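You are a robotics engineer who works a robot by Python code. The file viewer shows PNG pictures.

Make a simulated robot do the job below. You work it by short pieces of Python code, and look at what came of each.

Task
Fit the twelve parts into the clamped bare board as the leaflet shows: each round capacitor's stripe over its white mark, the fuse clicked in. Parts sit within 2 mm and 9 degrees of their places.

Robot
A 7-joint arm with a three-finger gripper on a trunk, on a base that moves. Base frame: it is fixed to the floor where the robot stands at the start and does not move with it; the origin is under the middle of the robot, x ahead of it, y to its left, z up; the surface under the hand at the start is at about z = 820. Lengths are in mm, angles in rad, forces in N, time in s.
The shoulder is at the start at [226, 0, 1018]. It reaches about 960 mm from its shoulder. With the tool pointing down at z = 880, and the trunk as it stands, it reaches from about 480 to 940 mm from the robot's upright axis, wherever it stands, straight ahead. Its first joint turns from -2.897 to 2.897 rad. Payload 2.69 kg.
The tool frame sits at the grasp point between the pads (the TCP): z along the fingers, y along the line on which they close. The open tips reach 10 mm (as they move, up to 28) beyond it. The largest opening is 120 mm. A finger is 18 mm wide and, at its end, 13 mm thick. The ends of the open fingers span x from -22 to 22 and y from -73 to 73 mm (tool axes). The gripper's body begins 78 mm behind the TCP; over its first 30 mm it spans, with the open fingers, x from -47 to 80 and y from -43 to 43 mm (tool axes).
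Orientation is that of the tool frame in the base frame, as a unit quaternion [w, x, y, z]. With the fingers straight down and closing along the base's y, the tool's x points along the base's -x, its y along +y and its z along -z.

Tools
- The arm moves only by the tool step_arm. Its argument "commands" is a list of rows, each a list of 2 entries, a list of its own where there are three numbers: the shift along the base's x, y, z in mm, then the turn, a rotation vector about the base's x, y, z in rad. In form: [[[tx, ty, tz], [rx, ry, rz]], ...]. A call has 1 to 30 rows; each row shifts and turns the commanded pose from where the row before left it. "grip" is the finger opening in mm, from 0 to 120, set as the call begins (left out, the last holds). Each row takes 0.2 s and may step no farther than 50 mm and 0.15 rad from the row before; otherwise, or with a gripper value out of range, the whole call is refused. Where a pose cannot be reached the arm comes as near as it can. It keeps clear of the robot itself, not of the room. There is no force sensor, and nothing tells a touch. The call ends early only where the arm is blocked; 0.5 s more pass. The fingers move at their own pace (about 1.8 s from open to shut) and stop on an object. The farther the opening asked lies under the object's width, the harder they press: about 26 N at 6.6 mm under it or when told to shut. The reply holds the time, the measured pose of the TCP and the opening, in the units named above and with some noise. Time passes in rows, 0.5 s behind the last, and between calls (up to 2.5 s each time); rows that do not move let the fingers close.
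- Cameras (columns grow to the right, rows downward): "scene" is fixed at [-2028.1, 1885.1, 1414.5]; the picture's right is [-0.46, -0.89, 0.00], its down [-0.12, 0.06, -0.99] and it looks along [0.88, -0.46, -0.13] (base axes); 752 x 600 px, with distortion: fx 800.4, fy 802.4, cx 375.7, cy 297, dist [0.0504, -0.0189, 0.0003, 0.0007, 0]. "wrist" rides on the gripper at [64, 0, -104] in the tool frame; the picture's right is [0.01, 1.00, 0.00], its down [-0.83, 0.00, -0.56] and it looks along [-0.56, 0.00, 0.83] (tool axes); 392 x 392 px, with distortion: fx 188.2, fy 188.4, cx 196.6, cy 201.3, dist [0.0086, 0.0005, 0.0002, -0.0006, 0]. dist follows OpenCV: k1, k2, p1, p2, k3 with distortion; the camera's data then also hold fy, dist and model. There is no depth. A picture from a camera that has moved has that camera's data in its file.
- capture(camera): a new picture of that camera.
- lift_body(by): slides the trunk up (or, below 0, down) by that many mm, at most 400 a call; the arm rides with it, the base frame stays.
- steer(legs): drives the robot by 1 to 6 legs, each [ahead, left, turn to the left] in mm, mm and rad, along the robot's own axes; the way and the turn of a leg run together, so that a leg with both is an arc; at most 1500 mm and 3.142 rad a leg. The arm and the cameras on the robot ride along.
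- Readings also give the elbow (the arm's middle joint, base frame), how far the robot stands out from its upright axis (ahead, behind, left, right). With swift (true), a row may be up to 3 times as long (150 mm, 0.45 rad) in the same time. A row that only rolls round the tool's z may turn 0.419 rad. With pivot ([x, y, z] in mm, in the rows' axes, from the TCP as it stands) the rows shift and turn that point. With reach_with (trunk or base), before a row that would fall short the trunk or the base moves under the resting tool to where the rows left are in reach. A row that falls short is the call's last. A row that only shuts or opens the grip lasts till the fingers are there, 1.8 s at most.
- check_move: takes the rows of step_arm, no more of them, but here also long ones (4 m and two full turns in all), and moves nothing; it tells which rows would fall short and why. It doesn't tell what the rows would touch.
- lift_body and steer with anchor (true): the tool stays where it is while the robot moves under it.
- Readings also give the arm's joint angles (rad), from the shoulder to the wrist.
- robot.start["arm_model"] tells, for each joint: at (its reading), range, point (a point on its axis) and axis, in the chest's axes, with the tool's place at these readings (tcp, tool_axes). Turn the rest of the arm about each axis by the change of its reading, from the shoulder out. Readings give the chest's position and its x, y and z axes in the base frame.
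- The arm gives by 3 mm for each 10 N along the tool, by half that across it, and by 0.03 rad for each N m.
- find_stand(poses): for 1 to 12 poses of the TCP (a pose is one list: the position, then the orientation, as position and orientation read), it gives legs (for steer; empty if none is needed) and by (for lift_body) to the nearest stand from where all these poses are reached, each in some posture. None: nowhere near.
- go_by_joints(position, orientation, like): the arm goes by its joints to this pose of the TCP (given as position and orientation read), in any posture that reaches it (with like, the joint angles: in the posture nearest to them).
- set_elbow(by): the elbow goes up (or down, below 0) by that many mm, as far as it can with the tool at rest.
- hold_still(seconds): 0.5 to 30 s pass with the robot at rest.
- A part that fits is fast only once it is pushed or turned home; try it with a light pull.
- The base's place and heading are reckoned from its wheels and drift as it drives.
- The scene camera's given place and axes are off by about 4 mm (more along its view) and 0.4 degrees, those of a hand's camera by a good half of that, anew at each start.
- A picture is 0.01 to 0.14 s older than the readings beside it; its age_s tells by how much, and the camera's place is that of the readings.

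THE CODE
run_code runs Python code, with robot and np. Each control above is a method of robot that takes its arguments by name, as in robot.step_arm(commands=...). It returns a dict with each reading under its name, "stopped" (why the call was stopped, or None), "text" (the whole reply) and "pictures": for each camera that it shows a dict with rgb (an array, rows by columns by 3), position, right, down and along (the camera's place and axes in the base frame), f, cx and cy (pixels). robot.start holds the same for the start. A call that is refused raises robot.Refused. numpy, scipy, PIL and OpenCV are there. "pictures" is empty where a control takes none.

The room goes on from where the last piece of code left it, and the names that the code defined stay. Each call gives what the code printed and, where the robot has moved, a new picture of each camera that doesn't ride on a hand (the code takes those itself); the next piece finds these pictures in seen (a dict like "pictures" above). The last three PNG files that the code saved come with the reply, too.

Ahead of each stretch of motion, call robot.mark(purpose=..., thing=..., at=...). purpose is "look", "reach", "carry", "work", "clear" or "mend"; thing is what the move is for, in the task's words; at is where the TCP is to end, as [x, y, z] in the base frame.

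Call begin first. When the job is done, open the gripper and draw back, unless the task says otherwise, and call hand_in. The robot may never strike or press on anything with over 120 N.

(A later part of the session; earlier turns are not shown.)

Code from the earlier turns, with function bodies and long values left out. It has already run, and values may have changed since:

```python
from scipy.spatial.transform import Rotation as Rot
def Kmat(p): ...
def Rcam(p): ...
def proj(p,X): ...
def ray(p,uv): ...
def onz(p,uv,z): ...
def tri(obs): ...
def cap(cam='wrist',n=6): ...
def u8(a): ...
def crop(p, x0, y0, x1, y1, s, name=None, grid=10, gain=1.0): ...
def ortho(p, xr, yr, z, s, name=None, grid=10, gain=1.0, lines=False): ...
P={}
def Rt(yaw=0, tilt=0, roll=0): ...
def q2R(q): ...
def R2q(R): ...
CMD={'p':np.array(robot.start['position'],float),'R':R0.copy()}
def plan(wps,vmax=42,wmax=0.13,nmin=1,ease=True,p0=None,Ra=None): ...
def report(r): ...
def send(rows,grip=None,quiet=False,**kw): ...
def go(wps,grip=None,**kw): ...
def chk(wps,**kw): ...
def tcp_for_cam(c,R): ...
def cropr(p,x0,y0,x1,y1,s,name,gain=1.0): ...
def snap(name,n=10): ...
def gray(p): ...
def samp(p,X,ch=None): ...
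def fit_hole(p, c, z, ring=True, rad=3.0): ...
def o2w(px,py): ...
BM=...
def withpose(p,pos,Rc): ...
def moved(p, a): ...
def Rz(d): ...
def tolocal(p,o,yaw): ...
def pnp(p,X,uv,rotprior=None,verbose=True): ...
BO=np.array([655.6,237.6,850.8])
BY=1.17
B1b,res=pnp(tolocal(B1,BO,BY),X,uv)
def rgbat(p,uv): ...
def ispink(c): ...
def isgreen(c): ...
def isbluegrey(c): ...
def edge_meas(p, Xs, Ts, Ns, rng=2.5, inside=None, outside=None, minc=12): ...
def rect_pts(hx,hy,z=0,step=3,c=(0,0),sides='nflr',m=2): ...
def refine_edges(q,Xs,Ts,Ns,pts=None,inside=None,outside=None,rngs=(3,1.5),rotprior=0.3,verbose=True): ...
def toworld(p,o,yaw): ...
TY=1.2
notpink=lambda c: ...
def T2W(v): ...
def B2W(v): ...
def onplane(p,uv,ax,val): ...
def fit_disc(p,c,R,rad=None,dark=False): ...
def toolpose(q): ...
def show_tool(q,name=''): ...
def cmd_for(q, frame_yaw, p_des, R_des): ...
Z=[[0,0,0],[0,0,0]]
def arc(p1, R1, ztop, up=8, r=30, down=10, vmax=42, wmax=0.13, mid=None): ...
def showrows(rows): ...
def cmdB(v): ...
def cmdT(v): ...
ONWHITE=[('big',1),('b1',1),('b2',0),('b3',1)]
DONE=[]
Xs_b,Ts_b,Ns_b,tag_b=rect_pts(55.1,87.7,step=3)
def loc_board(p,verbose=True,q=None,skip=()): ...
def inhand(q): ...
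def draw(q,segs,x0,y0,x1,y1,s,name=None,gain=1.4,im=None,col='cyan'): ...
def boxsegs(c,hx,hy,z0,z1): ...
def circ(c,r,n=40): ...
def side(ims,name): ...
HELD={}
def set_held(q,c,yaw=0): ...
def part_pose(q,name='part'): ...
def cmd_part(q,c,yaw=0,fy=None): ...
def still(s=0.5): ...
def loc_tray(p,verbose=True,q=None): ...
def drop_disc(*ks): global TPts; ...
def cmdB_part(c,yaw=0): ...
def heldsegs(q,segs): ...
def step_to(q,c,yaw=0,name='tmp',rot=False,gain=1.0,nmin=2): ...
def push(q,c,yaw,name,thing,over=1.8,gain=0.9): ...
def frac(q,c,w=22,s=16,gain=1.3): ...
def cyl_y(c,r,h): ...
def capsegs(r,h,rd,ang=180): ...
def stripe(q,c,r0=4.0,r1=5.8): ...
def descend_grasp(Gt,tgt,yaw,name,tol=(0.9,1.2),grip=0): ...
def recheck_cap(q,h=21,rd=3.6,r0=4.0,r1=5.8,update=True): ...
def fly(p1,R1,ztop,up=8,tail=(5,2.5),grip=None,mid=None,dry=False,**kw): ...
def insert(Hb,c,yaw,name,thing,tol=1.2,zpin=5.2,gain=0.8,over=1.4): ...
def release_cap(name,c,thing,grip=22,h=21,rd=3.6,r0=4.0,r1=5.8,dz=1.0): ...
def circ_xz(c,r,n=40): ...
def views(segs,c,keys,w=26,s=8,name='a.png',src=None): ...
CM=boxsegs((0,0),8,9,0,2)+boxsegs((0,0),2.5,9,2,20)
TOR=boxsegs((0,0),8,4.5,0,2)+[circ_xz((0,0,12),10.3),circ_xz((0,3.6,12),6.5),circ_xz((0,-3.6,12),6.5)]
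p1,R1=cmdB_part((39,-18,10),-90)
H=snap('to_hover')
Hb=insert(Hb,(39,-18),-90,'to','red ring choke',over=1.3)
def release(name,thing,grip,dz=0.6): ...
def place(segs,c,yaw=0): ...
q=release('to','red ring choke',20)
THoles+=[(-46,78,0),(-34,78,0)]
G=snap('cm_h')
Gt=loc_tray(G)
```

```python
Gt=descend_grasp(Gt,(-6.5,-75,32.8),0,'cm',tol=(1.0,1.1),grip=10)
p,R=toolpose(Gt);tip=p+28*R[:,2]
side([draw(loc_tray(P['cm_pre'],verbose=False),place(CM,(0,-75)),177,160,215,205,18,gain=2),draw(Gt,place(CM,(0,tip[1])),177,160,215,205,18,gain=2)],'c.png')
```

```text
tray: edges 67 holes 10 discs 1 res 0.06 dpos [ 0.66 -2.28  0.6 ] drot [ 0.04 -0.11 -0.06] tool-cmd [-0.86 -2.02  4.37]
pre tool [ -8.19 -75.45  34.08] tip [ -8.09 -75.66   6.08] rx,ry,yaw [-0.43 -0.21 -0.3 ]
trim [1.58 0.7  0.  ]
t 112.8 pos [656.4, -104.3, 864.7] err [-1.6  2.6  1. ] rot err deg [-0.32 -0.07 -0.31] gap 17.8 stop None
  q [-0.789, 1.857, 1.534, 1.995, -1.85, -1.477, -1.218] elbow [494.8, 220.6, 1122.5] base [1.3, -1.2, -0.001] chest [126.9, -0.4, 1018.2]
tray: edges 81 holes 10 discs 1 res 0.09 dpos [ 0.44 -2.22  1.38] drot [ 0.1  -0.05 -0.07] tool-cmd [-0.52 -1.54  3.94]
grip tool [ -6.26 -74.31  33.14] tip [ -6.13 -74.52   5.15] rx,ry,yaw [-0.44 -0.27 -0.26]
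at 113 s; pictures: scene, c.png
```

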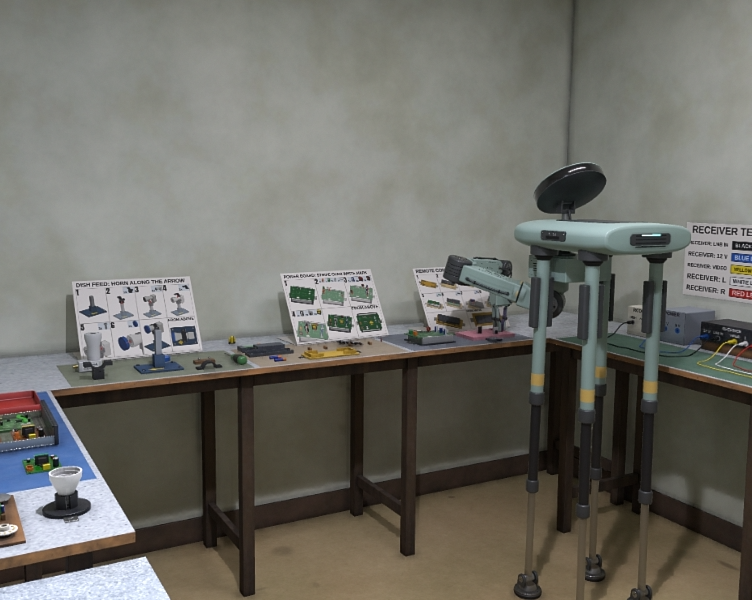

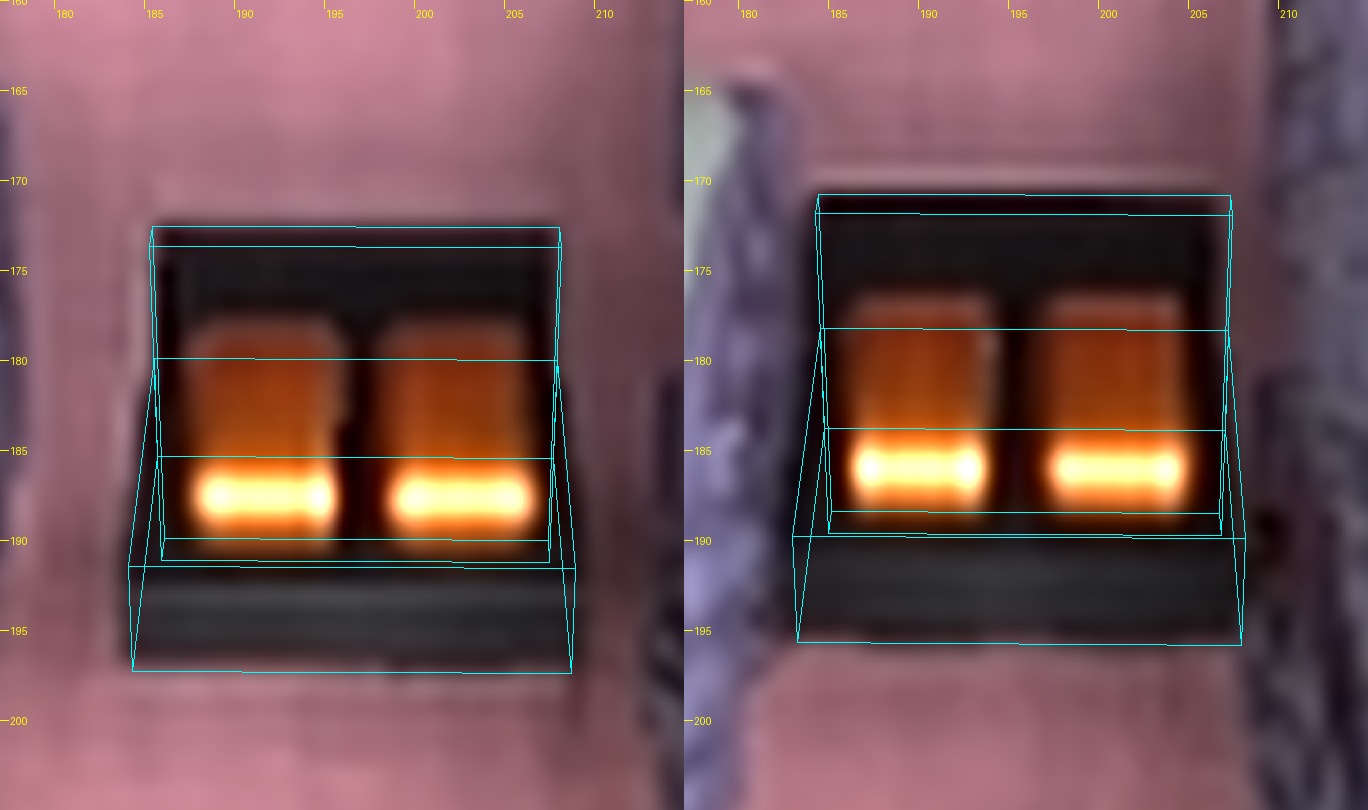

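```python
set_held(Gt,(0.0,-74.7,0),-0.2)
p1,R1=cmdB_part((-36,66,10),0)
robot.mark(purpose='carry',thing='two-coil choke',at=[float(x) for x in p1-[0,0,10]])
r=fly(p1,R1,918,up=10,tail=(6,3))
H=snap('cm_hover');Hb=loc_board(H);c,Rp=part_pose(Hb)
crop(Hb,0,0,392,300,4,'a.png',grid=20,gain=1.2)
draw(Hb,heldsegs(Hb,CM),160,145,235,215,14,'b.png')
```

```text
held [-6.1  -0.11 33.18]
16 [[658, -107, 874], [658, -107, 894], [655, -84, 918], [651, -45, 918], [646, -5, 918], [642, 34, 918], [637, 74, 918], [633, 113, 918], [628, 152, 918], [624, 192, 918], [619, 231, 918], [615, 271, 918], [612, 300, 910], [611, 303, 899], [611, 303, 893], [611, 303, 890]]
t 116.3 pos [609.3, 304.8, 891.3] err [-2.   1.8  1.4] rot err deg [-0.14  0.16  0.04] gap 17.8 stop None
  q [-1.588, 1.714, 1.408, 1.799, -1.759, -1.689, -0.253] elbow [255.3, 355.6, 1076.4] base [1.3, -1.2, -0.001] chest [125.7, 0.3, 1018.4]
board: holes 8 res 0.06 dpos [ 0.12 -1.55  1.69] drot [ 0.04 -0.21 -0.11]
part [-36.91  66.24  10.06] rx,ry,yaw [ 0.04  0.03 -0.16] | tool-cmd [-0.19  0.34  4.07]
at 116 s; pictures: scene, a.png, b.png
```

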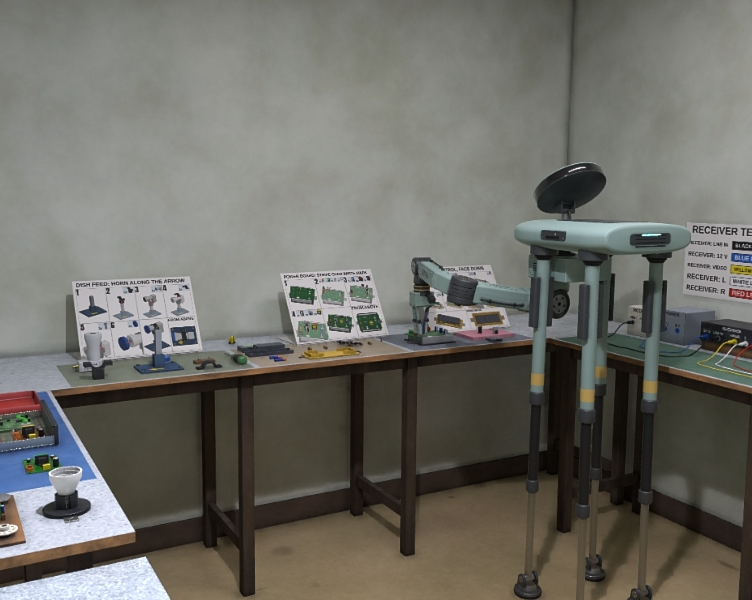

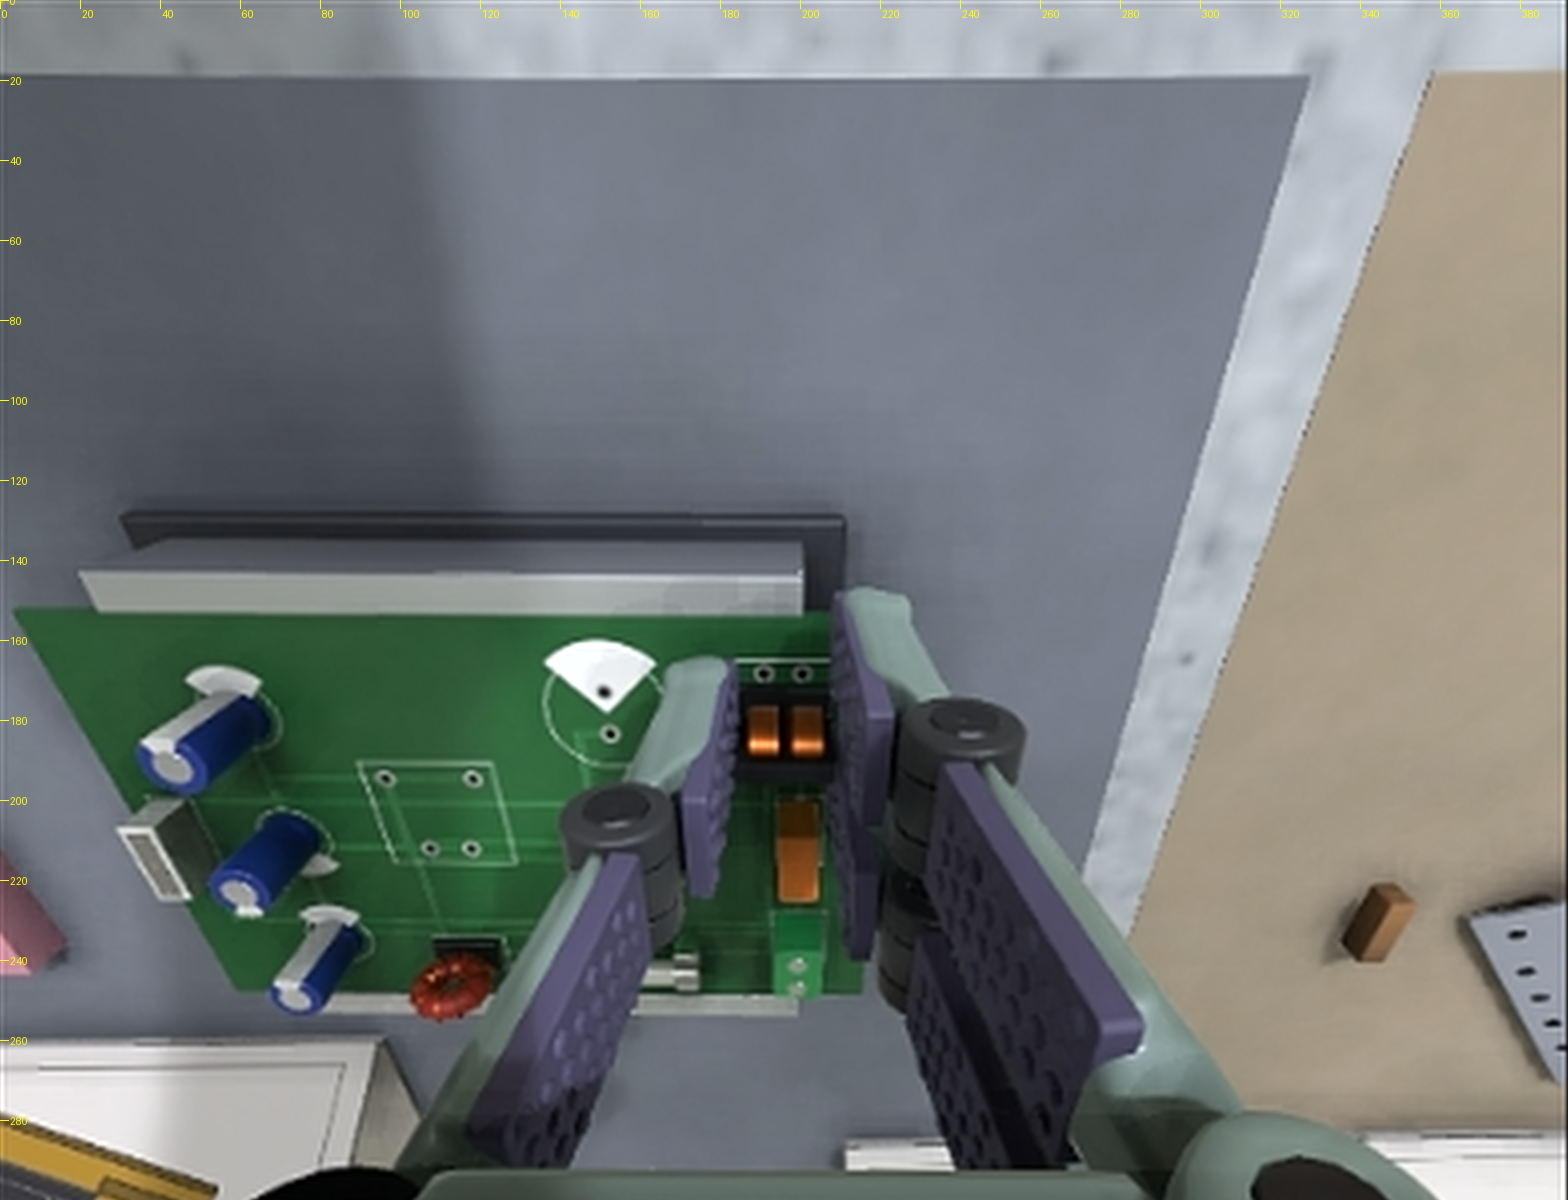

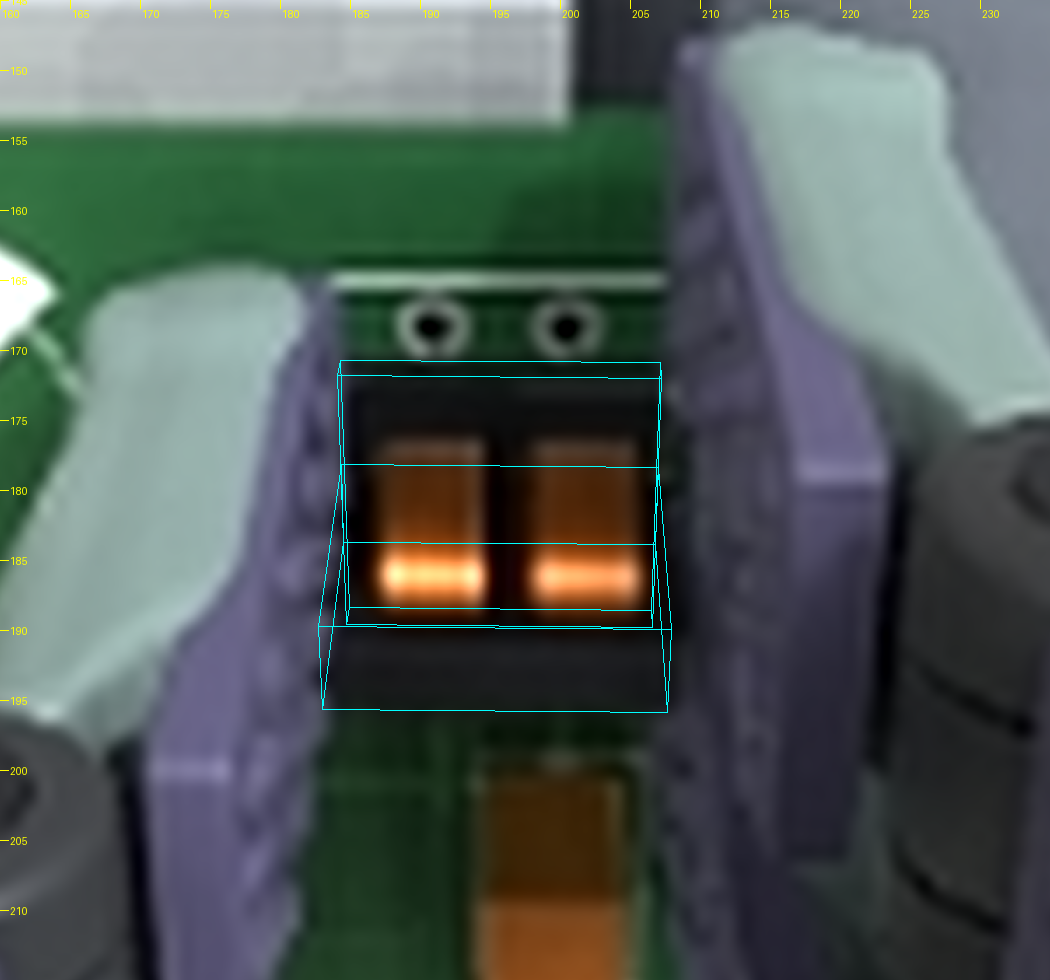

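```python
HELD['p']=HELD['p']+[0,0.4,0]
Hb=insert(Hb,(-36,66),0,'cm','two-coil choke',over=1.3)
draw(Hb,heldsegs(Hb,CM),160,145,235,215,14,'b.png')
```

```text
board: holes 6 res 0.07 dpos [ 0.33 -0.3   1.06] drot [ 0.07 -0.11 -0.12]
part [-35.57  65.98   5.26] rx,ry,yaw [ 0.04  0.17 -0.16] | tool-cmd [0.52 0.18 4.14]
board: holes 4 res 0.18 dpos [ 0.41 -1.34  0.89] drot [-0.09 -0.04 -0.06]
part [-36.09  65.94  -0.17] rx,ry,yaw [-0.02 -0.03 -0.14] | tool-cmd [0.31 0.15 5.27]
at 118 s; pictures: scene, b.png
```

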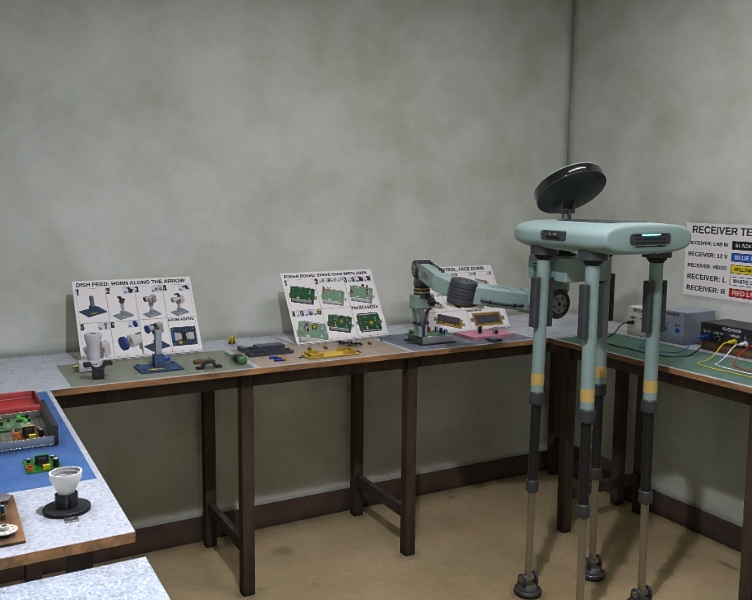

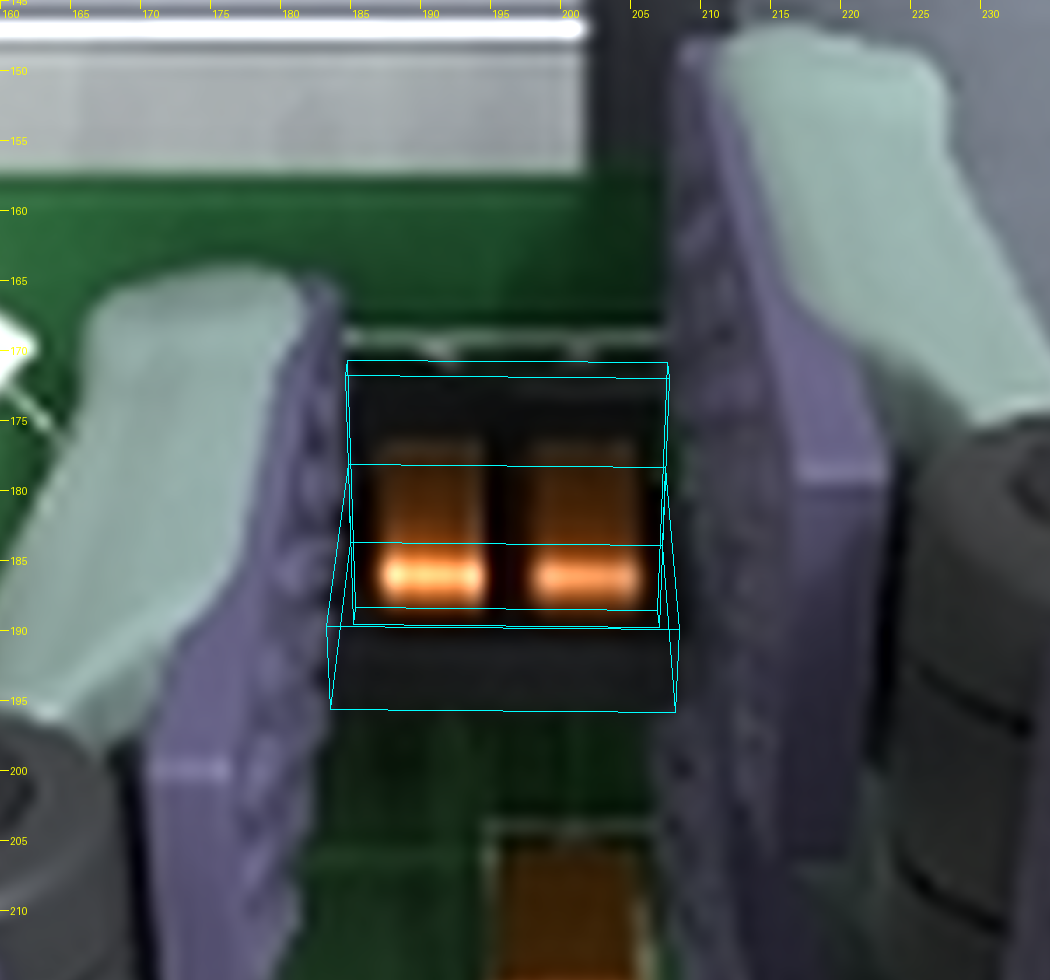

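```python
q=release('cm','two-coil choke',28)
draw(q,place(CM,(-36,66)),160,145,235,215,14,'b.png')
DONE.append('cm');THoles+=[(a,-75+b,0) for a in (-6.5,6.5) for b in (-4,4)]
OFFT=np.array([1.6,-0.5,3.8])
robot.mark(purpose='reach',thing='big black capacitor',at=[float(x) for x in cmdT((-0.4,28,43))])
r=fly(cmdT((-0.4,28,62)),Rt(TY-90),918,up=24,grip=33)
G=snap('big_h');Gt=loc_tray(G);show_tool(Gt);print(stripe(Gt,(0,28,30),6.8,10))
BG=capsegs(11,30,6.05)
draw(Gt,place(BG,(0,28),-90),155,135,240,210,14,'c.png')
```

```text
gap 28.0
board: holes 5 res 0.11 dpos [-0.83 -0.65  0.08] drot [ 0.05 -0.16 -0.21]
 tool [-42.22  65.96  32.04] tip [-42.04  65.76   4.04] rx,ry,yaw [-0.41 -0.36 -0.3 ]
18 [[612, 302, 888], [612, 302, 903], [613, 292, 915], [617, 267, 918], [621, 242, 918], [625, 217, 918], [629, 193, 918], [633, 168, 918], [637, 143, 918], [640, 118, 918], [644, 93, 918], [648, 68, 918], [652, 43, 918], [656, 18, 918], [659, -2, 911], [660, -6, 900], [660, -6, 895], [660, -6, 893]]
t 122.8 pos [657.8, -2.6, 894.2] err [-1.8  2.9  1.5] rot err deg [ 0.16  0.16 -0.23] gap 33.3 stop None
  q [-1.005, 1.702, 1.356, 2.002, -1.782, -1.712, 0.529] elbow [446.7, 283.6, 1073.5] base [1.3, -1.2, -0.001] chest [126.3, -0.6, 1018.0]
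tray: edges 70 holes 12 discs 1 res 0.08 dpos [ 2.61 -0.26 -0.13] drot [-0.35 -0.15  0.02] tool-cmd [0.86 0.02 3.34]
 tool [-1.14 28.52 61.54] tip [-1.1  28.47 33.54] rx,ry,yaw [ 7.00e-02 -1.10e-01 -9.03e+01]
(np.float64(90.2), np.float64(61.2))
at 123 s; pictures: scene, b.png, c.png
```

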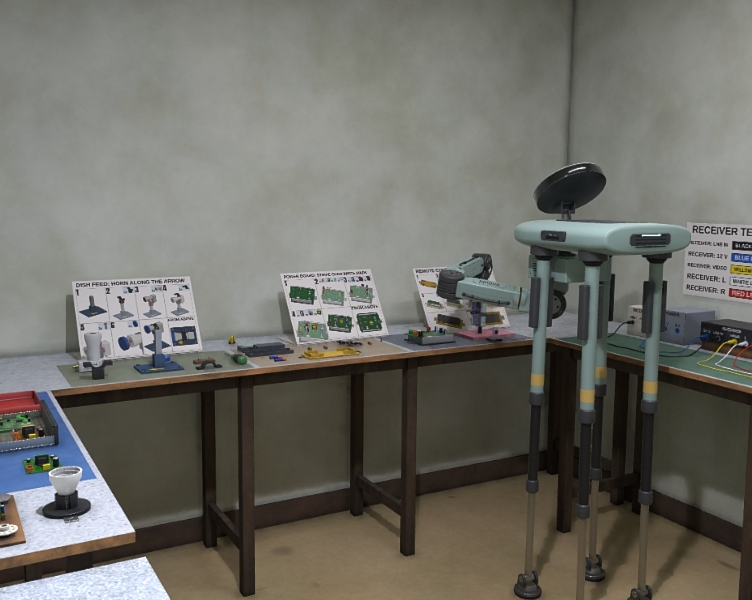

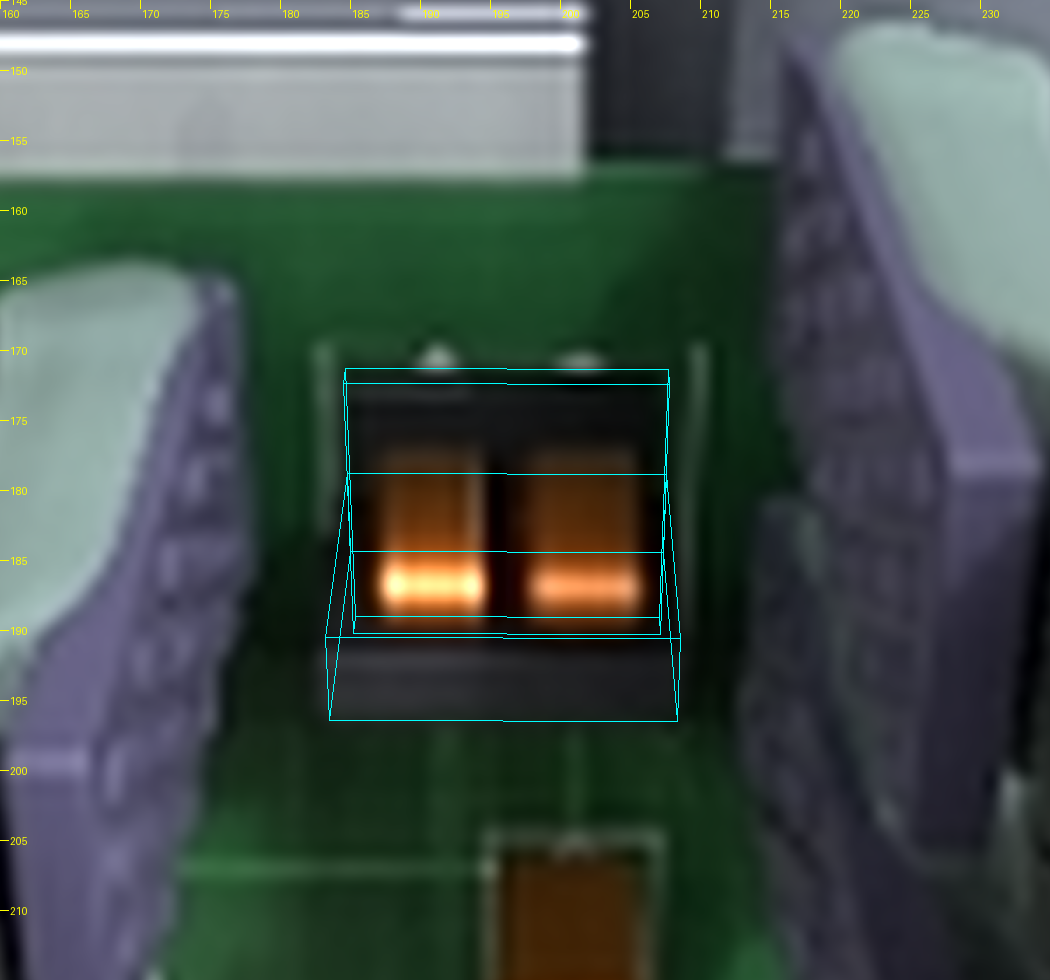

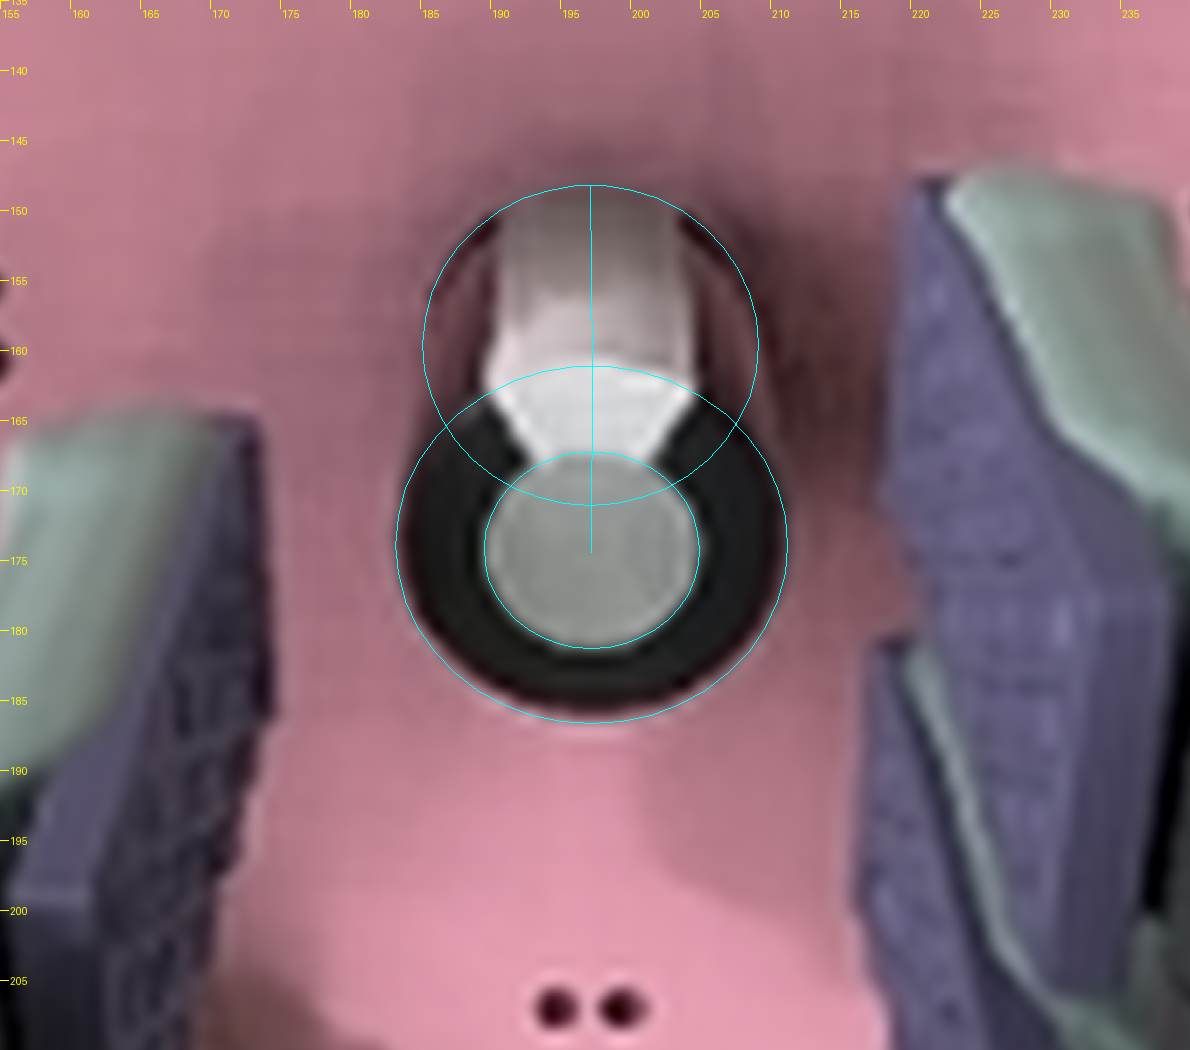

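```python
drop_disc('big')
Gt=descend_grasp(Gt,(-0.6,28,43),-90,'big',grip=12)
p,R=toolpose(Gt); guess=p+R@np.array([0.15,0.4,p[2]-30]);print(guess)
d_=fit_disc(Gt,guess,6.05);s_=stripe(Gt,np.r_[d_[0],30],6.8,10);print(d_,s_,stripe(Gt,guess,6.8,10))
draw(Gt,place(BG,d_[0],s_[0]-180),170,145,225,205,18,'c.png')
```

```text
tray: edges 85 holes 12 discs 0 res 0.17 dpos [ 3.76 -1.33  1.26] drot [-0.08  0.12 -0.09] tool-cmd [ 1.04 -0.93  4.05]
pre tool [-0.42 27.05 43.71] tip [-0.51 27.05 15.71] rx,ry,yaw [ -0.19  -0.   -89.81]
trim [-0.11  0.95  0.  ]
t 124.5 pos [660.3, -4.4, 875.0] err [0.3 0.7 1.3] rot err deg [ 0.13  0.01 -0.21] gap 21.9 stop None
  q [-1.007, 1.676, 1.389, 2.014, -1.745, -1.693, 0.518] elbow [446.3, 284.1, 1059.4] base [1.3, -1.2, -0.001] chest [126.1, -0.5, 1018.0]
tray: edges 108 holes 15 discs 0 res 0.12 dpos [ 1.45 -2.9   1.12] drot [-0.17 -0.19  0.07] tool-cmd [ 1.28 -1.29  4.28]
grip tool [-0.26 27.64 43.44] tip [-0.2  27.69 15.44] rx,ry,yaw [  0.14   0.11 -89.79]
[ 0.16748925 27.81802156 30.00132342]
(array([ 0.10438876, 27.89815943]), array([196.22771854, 184.83285271]), np.float64(0.966527499126481), np.float64(6.007980930120302)) (np.float64(90.8), np.float64(61.5)) (np.float64(91.2), np.float64(60.9))
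at 124 s; pictures: scene, c.png
```

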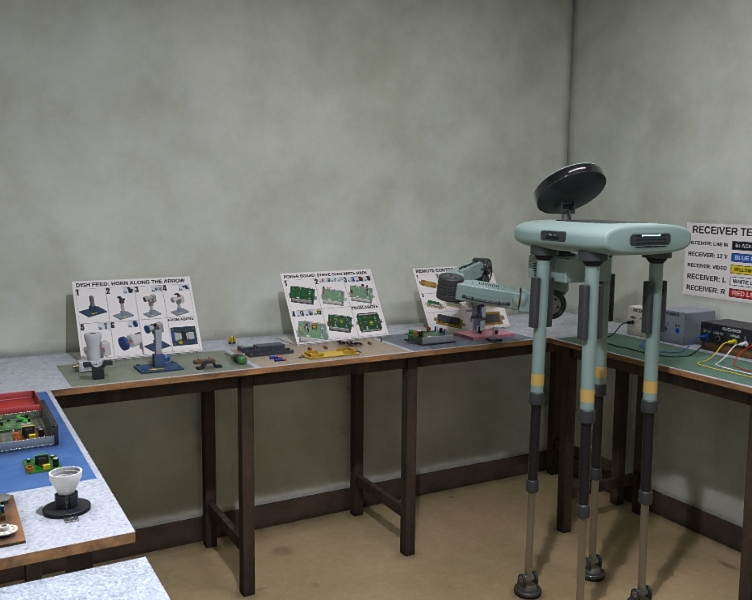

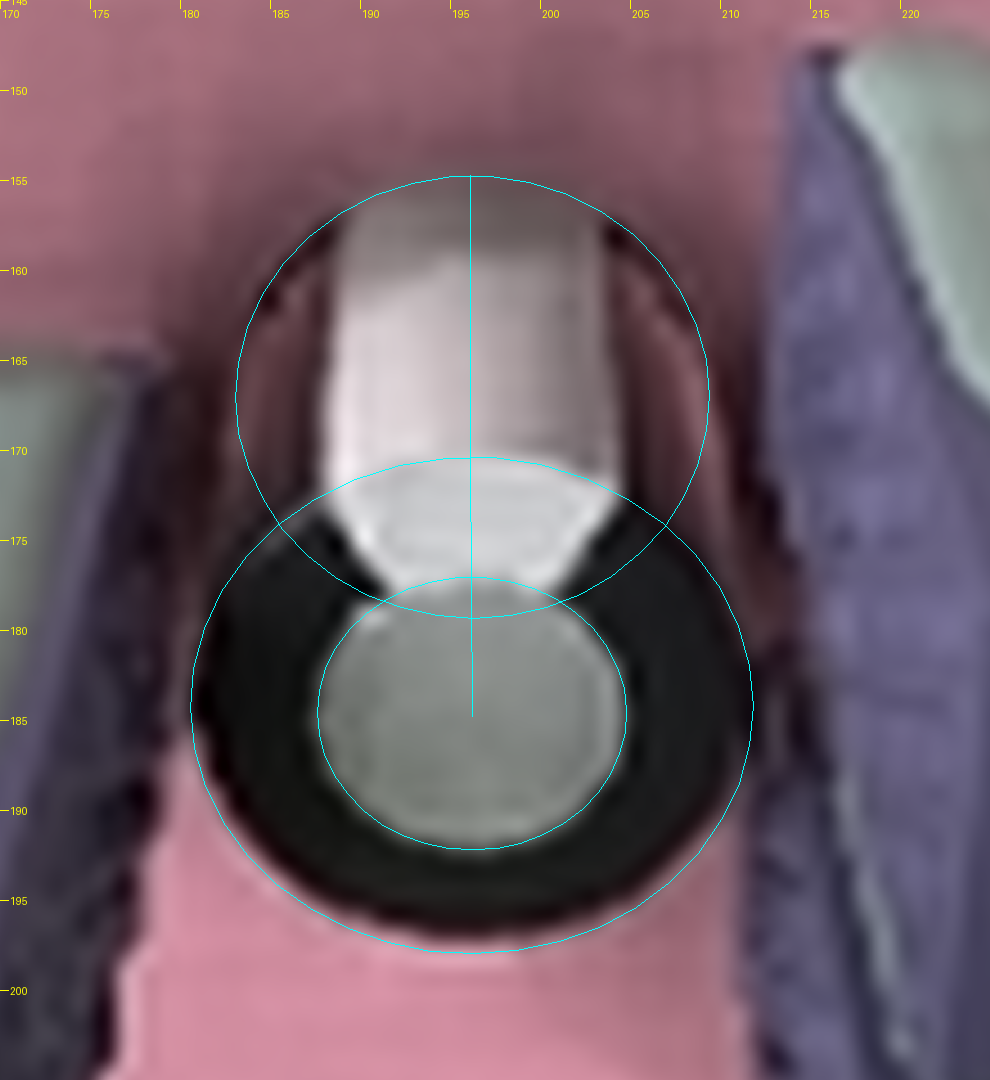

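```python
set_held(Gt,np.r_[d_[0],0],90.8-180)
D_save=list(DONE); DONE[:]=['orange','term','hdr','b1','b2','b3']
BV={k:loc_board(P[k],verbose=False) for k in ['to_hover','to_h2','cm_hover','cm_h2','bA_open']}
DONE[:]=D_save
BPts=[]
for c,R_ in [((34,-52.3,21),3.6),((0.4,-52.3,21),3.6),((-31.5,-52.1,21),3.6),((28,69.5,15.1),2.35),((36,69.5,15.1),2.35)]:
    o=[]
    for k,q in BV.items():
        u=proj(q,c)[0]
        if not((u>12).all() and u[0]<380 and u[1]<280): continue
        try: r=fit_disc(q,c,R_)
        except Exception: continue
        if r and r[2]>0.88 and abs(r[3]-R_)<0.35 and np.linalg.norm(r[0]-c[:2])<1.5: o.append(r[0])
    print(c,np.round(o,2).tolist())
    if o: BPts.append((np.r_[np.median(o,0),c[2]],R_))
def loc_board(p,verbose=True,q=None):
    q0=tolocal(p,BO,BY); q=moved(q0,np.r_[0.3,-0.7,0.8,np.radians([0.03,-0.17,-0.14])]) if q is None else q
    ng=lambda c:~isgreen(c)
    q=refine_edges(q,Xs_b,Ts_b,Ns_b,inside=isgreen,outside=ng,rngs=(5,2.5),rotprior=0.12,verbose=False)
    for it in range(3):
        Xp=[];Up=[];tol=(2.0,0.9,0.5)[it]
        for k in BM:
            if k in DONE: continue
            for i,h in enumerate(BM[k]):
                u=proj(q,h+(0,))[0]
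                if not((u>6).all() and u[0]<385 and u[1]<285): continue
                w=(k,i) in ONWHITE
                try: r=fit_hole(q,h,0,ring=not w,rad=1.9 if w else 2.9)
                except Exception: r=None
                if r and r[2]>0.78 and r[3][1]<-25 and np.linalg.norm(r[0]-h)<tol: Xp.append(h+(0,));Up.append(r[1])
        nh=len(Xp)
        for c_,R in BPts:
            u=proj(q,c_)[0]
            if not((u>12).all() and u[0]<380 and u[1]<280): continue
            try: r=fit_disc(q,c_,R)
            except Exception: r=None
            if r and r[2]>0.88 and abs(r[3]-R)<0.35 and np.linalg.norm(r[0]-c_[:2])<tol: Xp.append(c_);Up.append(r[1])
        q=refine_edges(q,Xs_b,Ts_b,Ns_b,pts=(np.array(Xp,float),np.array(Up)),inside=isgreen,outside=ng,rngs=(2,),rotprior=0.25,verbose=False)
    if verbose: print('board: holes',nh,'discs',len(Xp)-nh,'res',np.round(np.sqrt(((proj(q,Xp)-np.array(Up))**2).mean()),2) if Xp else None,'dpos',np.round(q['position']-q0['position'],2),'drot',np.round(np.degrees(Rot.from_matrix(Rcam(q).T@Rcam(q0)).as_rotvec()),2))
    return q
for k in ['cm_h3','cm_open']: show_tool(loc_board(P[k]),k)
p1,R1=cmdB_part((-33,28,10),0)
robot.mark(purpose='carry',thing='big black capacitor',at=[float(x) for x in p1-[0,0,10]])
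r=fly(p1,R1,928,up=10,tail=(6,3))
H=snap('big_hover');Hb=loc_board(H);c,Rp=part_pose(Hb);recheck_cap(Hb,30,6.05,6.8,10)
draw(Hb,heldsegs(Hb,BG),140,125,255,215,12,'b.png')
```

```text
held [ 0.17  0.26 43.44]
(34, -52.3, 21) [[34.25, -52.4], [34.17, -52.22]]
(0.4, -52.3, 21) [[0.53, -52.24], [0.51, -52.29]]
(-31.5, -52.1, 21) [[-31.47, -52.22], [-31.64, -52.26], [-31.54, -52.1]]
(28, 69.5, 15.1) [[27.91, 69.73], [27.85, 69.71], [27.82, 69.68], [27.71, 69.57]]
(36, 69.5, 15.1) [[35.95, 69.71], [35.96, 69.66]]
board: holes 5 discs 2 res 0.14 dpos [ 0.43 -1.37  0.96] drot [-0.08 -0.03 -0.05]
cm_h3 tool [-42.37  65.93  33.04] tip [-42.23  65.71   5.04] rx,ry,yaw [-0.45 -0.29 -0.19]
board: holes 5 discs 4 res 0.07 dpos [-0.8  -0.69  0.21] drot [ 0.06 -0.13 -0.17]
cm_open tool [-42.25  65.98  32.13] tip [-42.09  65.79   4.13] rx,ry,yaw [-0.4  -0.33 -0.27]
18 [[660, -5, 884], [660, -5, 904], [658, 9, 926], [655, 31, 928], [652, 52, 928], [649, 74, 928], [646, 95, 928], [643, 116, 928], [640, 138, 928], [637, 159, 928], [634, 181, 928], [631, 202, 928], [627, 223, 928], [624, 245, 927], [622, 262, 920], [622, 264, 909], [622, 264, 903], [622, 264, 900]]
t 128.5 pos [620.2, 266.0, 900.7] err [-1.4  1.6  0.5] rot err deg [-0.25 -0.11 -0.12] gap 21.4 stop None
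  q [-1.548, 1.824, 1.456, 1.847, -1.85, -1.611, -0.325] elbow [270.5, 348.9, 1114.8] base [1.3, -1.2, -0.001] chest [125.7, 0.5, 1018.5]
board: holes 2 discs 3 res 0.08 dpos [-1.14 -2.22  0.88] drot [ 0.14 -0.32 -0.04]
part [-33.82  27.67   9.04] rx,ry,yaw [-0.16 -0.33 -0.25] | tool-cmd [-0.38 -0.11  3.04]
in hand: top shift [0.34 0.01] fit 0.96 stripe (np.float64(179.8), np.float64(60.1)) model 179.8
at 128 s; pictures: scene, b.png
```

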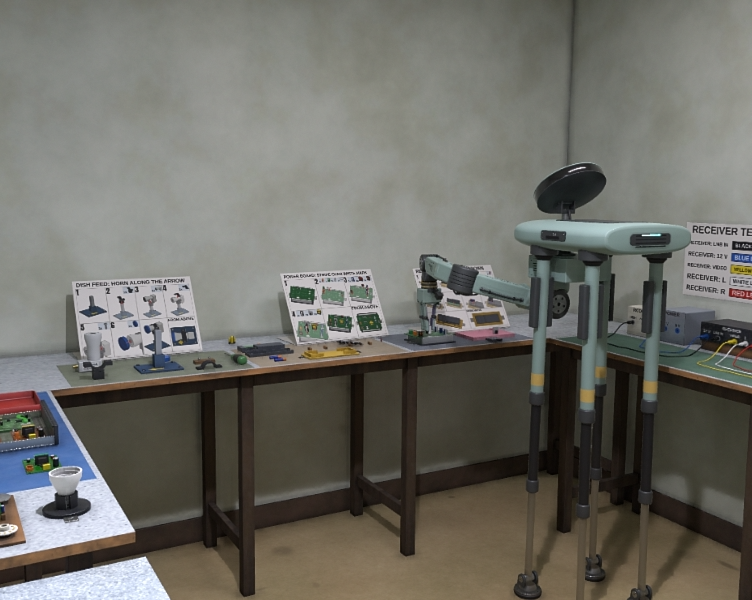

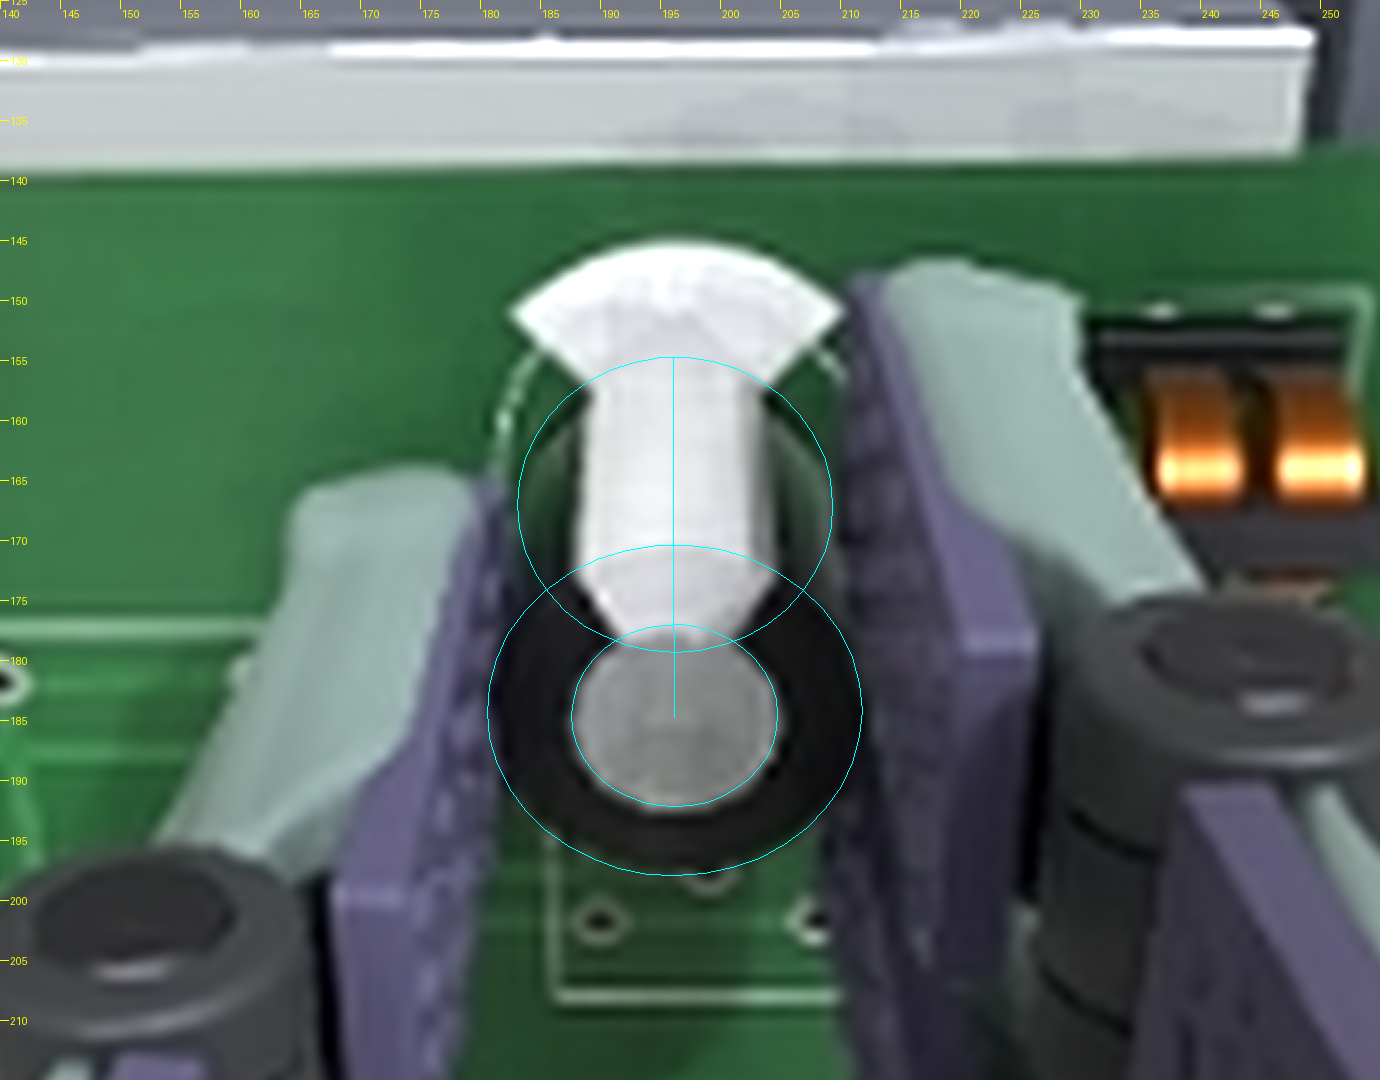

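```python
HELD['p']=HELD['p']+[-0.3,0,0]
ref=onz(B1b,[(219,65),(253.6,64)],0); now=onz(Hb,[(182.5,151),(210.4,151)],0); print(np.round(ref,1),np.round(now,1))
if np.abs(ref.mean(0)-now.mean(0)).max()<0.6:
    Hb=insert(Hb,(-33,28),0,'big','big black capacitor',over=1.3);recheck_cap(Hb,30,6.05,6.8,10)
    draw(Hb,heldsegs(Hb,BG),140,125,255,215,12,'b.png')
```

```text
[[-44.5  16.4   0. ]
 [-44.6  39.7   0. ]] [[-44.9  16.2   0. ]
 [-44.7  39.7   0. ]]
board: holes 3 discs 3 res 0.1 dpos [-0.31 -0.31  1.14] drot [-0.08 -0.15 -0.13]
part [-33.81  27.81   5.21] rx,ry,yaw [0.03 0.28 0.16] | tool-cmd [-0.82 -0.28  3.05]
board: holes 4 discs 3 res 0.06 dpos [-0.05 -0.14  0.24] drot [ 0.06 -0.35 -0.1 ]
part [-32.64  28.21  -0.3 ] rx,ry,yaw [0.05 0.12 0.15] | tool-cmd [-0.25 -0.06  4.04]
in hand: top shift [0.03 0.02] fit 0.97 stripe (np.float64(180.1), np.float64(60.5)) model 180.2
at 130 s; pictures: scene, b.png
```

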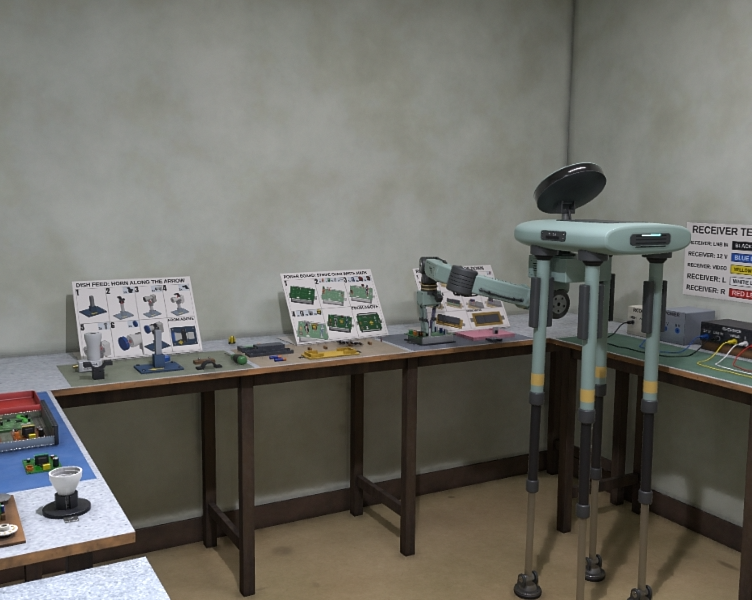

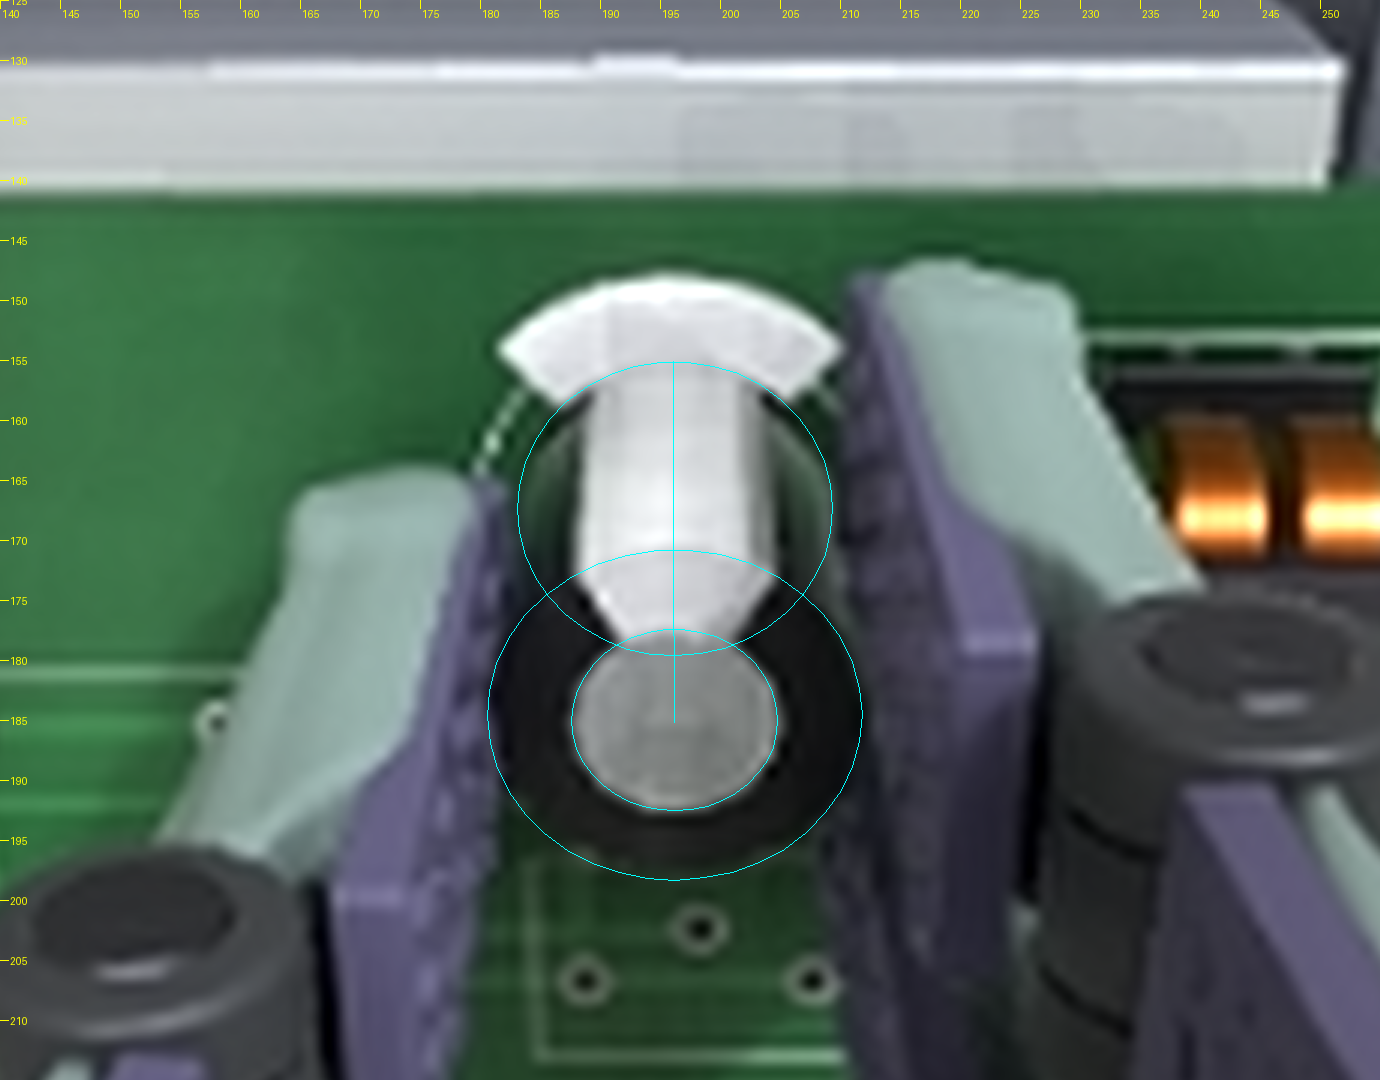

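```python
q,d,s=release_cap('big',(-33,28),'big black capacitor',grip=27.5,h=30,rd=6.05,r0=6.8,r1=10,dz=0.6)
draw(q,place(BG,(-33,28))+place(CM,(-36,66)),150,135,275,215,12,'b.png')
DONE.append('big');THoles+=[(0,23,0),(0,33,0)];BPts.append((np.r_[d[0],30],6.05))
r=send([[[0,0,7.],[0,0,0]],[[0,0,15.],[0,0,0]]],quiet=True)
OFFT=np.array([1.0,-1.6,3.8])
robot.mark(purpose='reach',thing='heat sink',at=[float(x) for x in cmdT((-44.5,-25,38))])
r=fly(cmdT((-44.5,-25,60)),Rt(TY),920,up=0,grip=34)
G=snap('hs_h');Gt=loc_tray(G);show_tool(Gt)
HS=boxsegs((-1.45,0),1.25,12,0,28)+boxsegs((3.3,0),3.5,12,28,28)[:1]+boxsegs((-4.6,0),1.9,5,3,15)
draw(Gt,place(HS,(-40,-25)),155,135,240,210,14,'c.png')
```

```text
gap 27.3
board: holes 4 discs 3 res 0.06 dpos [ 0.61 -0.67  0.84] drot [ 0.04 -0.18 -0.04]
 tool [-32.03  28.64  44.09] tip [-32.2   28.74  16.09] rx,ry,yaw [ 0.21  0.35 -0.4 ]
released: top at [-32.92  28.2 ] fit 0.98 stripe (np.float64(180.0), np.float64(61.0))
12 [[622, 248, 920], [622, 208, 920], [621, 169, 920], [620, 129, 920], [620, 90, 920], [619, 50, 920], [618, 11, 920], [618, -29, 920], [617, -57, 910], [617, -58, 898], [617, -58, 893], [617, -58, 891]]
t 134.8 pos [614.9, -57.0, 891.3] err [-2.3  1.3  0.6] rot err deg [-0.    0.23 -0.28] gap 34.1 stop None
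  q [-0.97, 1.861, 1.414, 2.136, -1.899, -1.545, -1.199] elbow [450.8, 264.6, 1125.1] base [1.3, -1.2, -0.001] chest [126.6, -0.2, 1017.4]
tray: edges 233 holes 12 discs 0 res 0.06 dpos [ 1.44 -2.84  0.76] drot [ 0.04 -0.19 -0.15] tool-cmd [-0.37 -1.57  3.21]
 tool [-45.87 -24.97  59.41] tip [-45.83 -24.87  31.41] rx,ry,yaw [ 0.21 -0.09 -0.41]
at 135 s; pictures: scene, b.png, c.png
```

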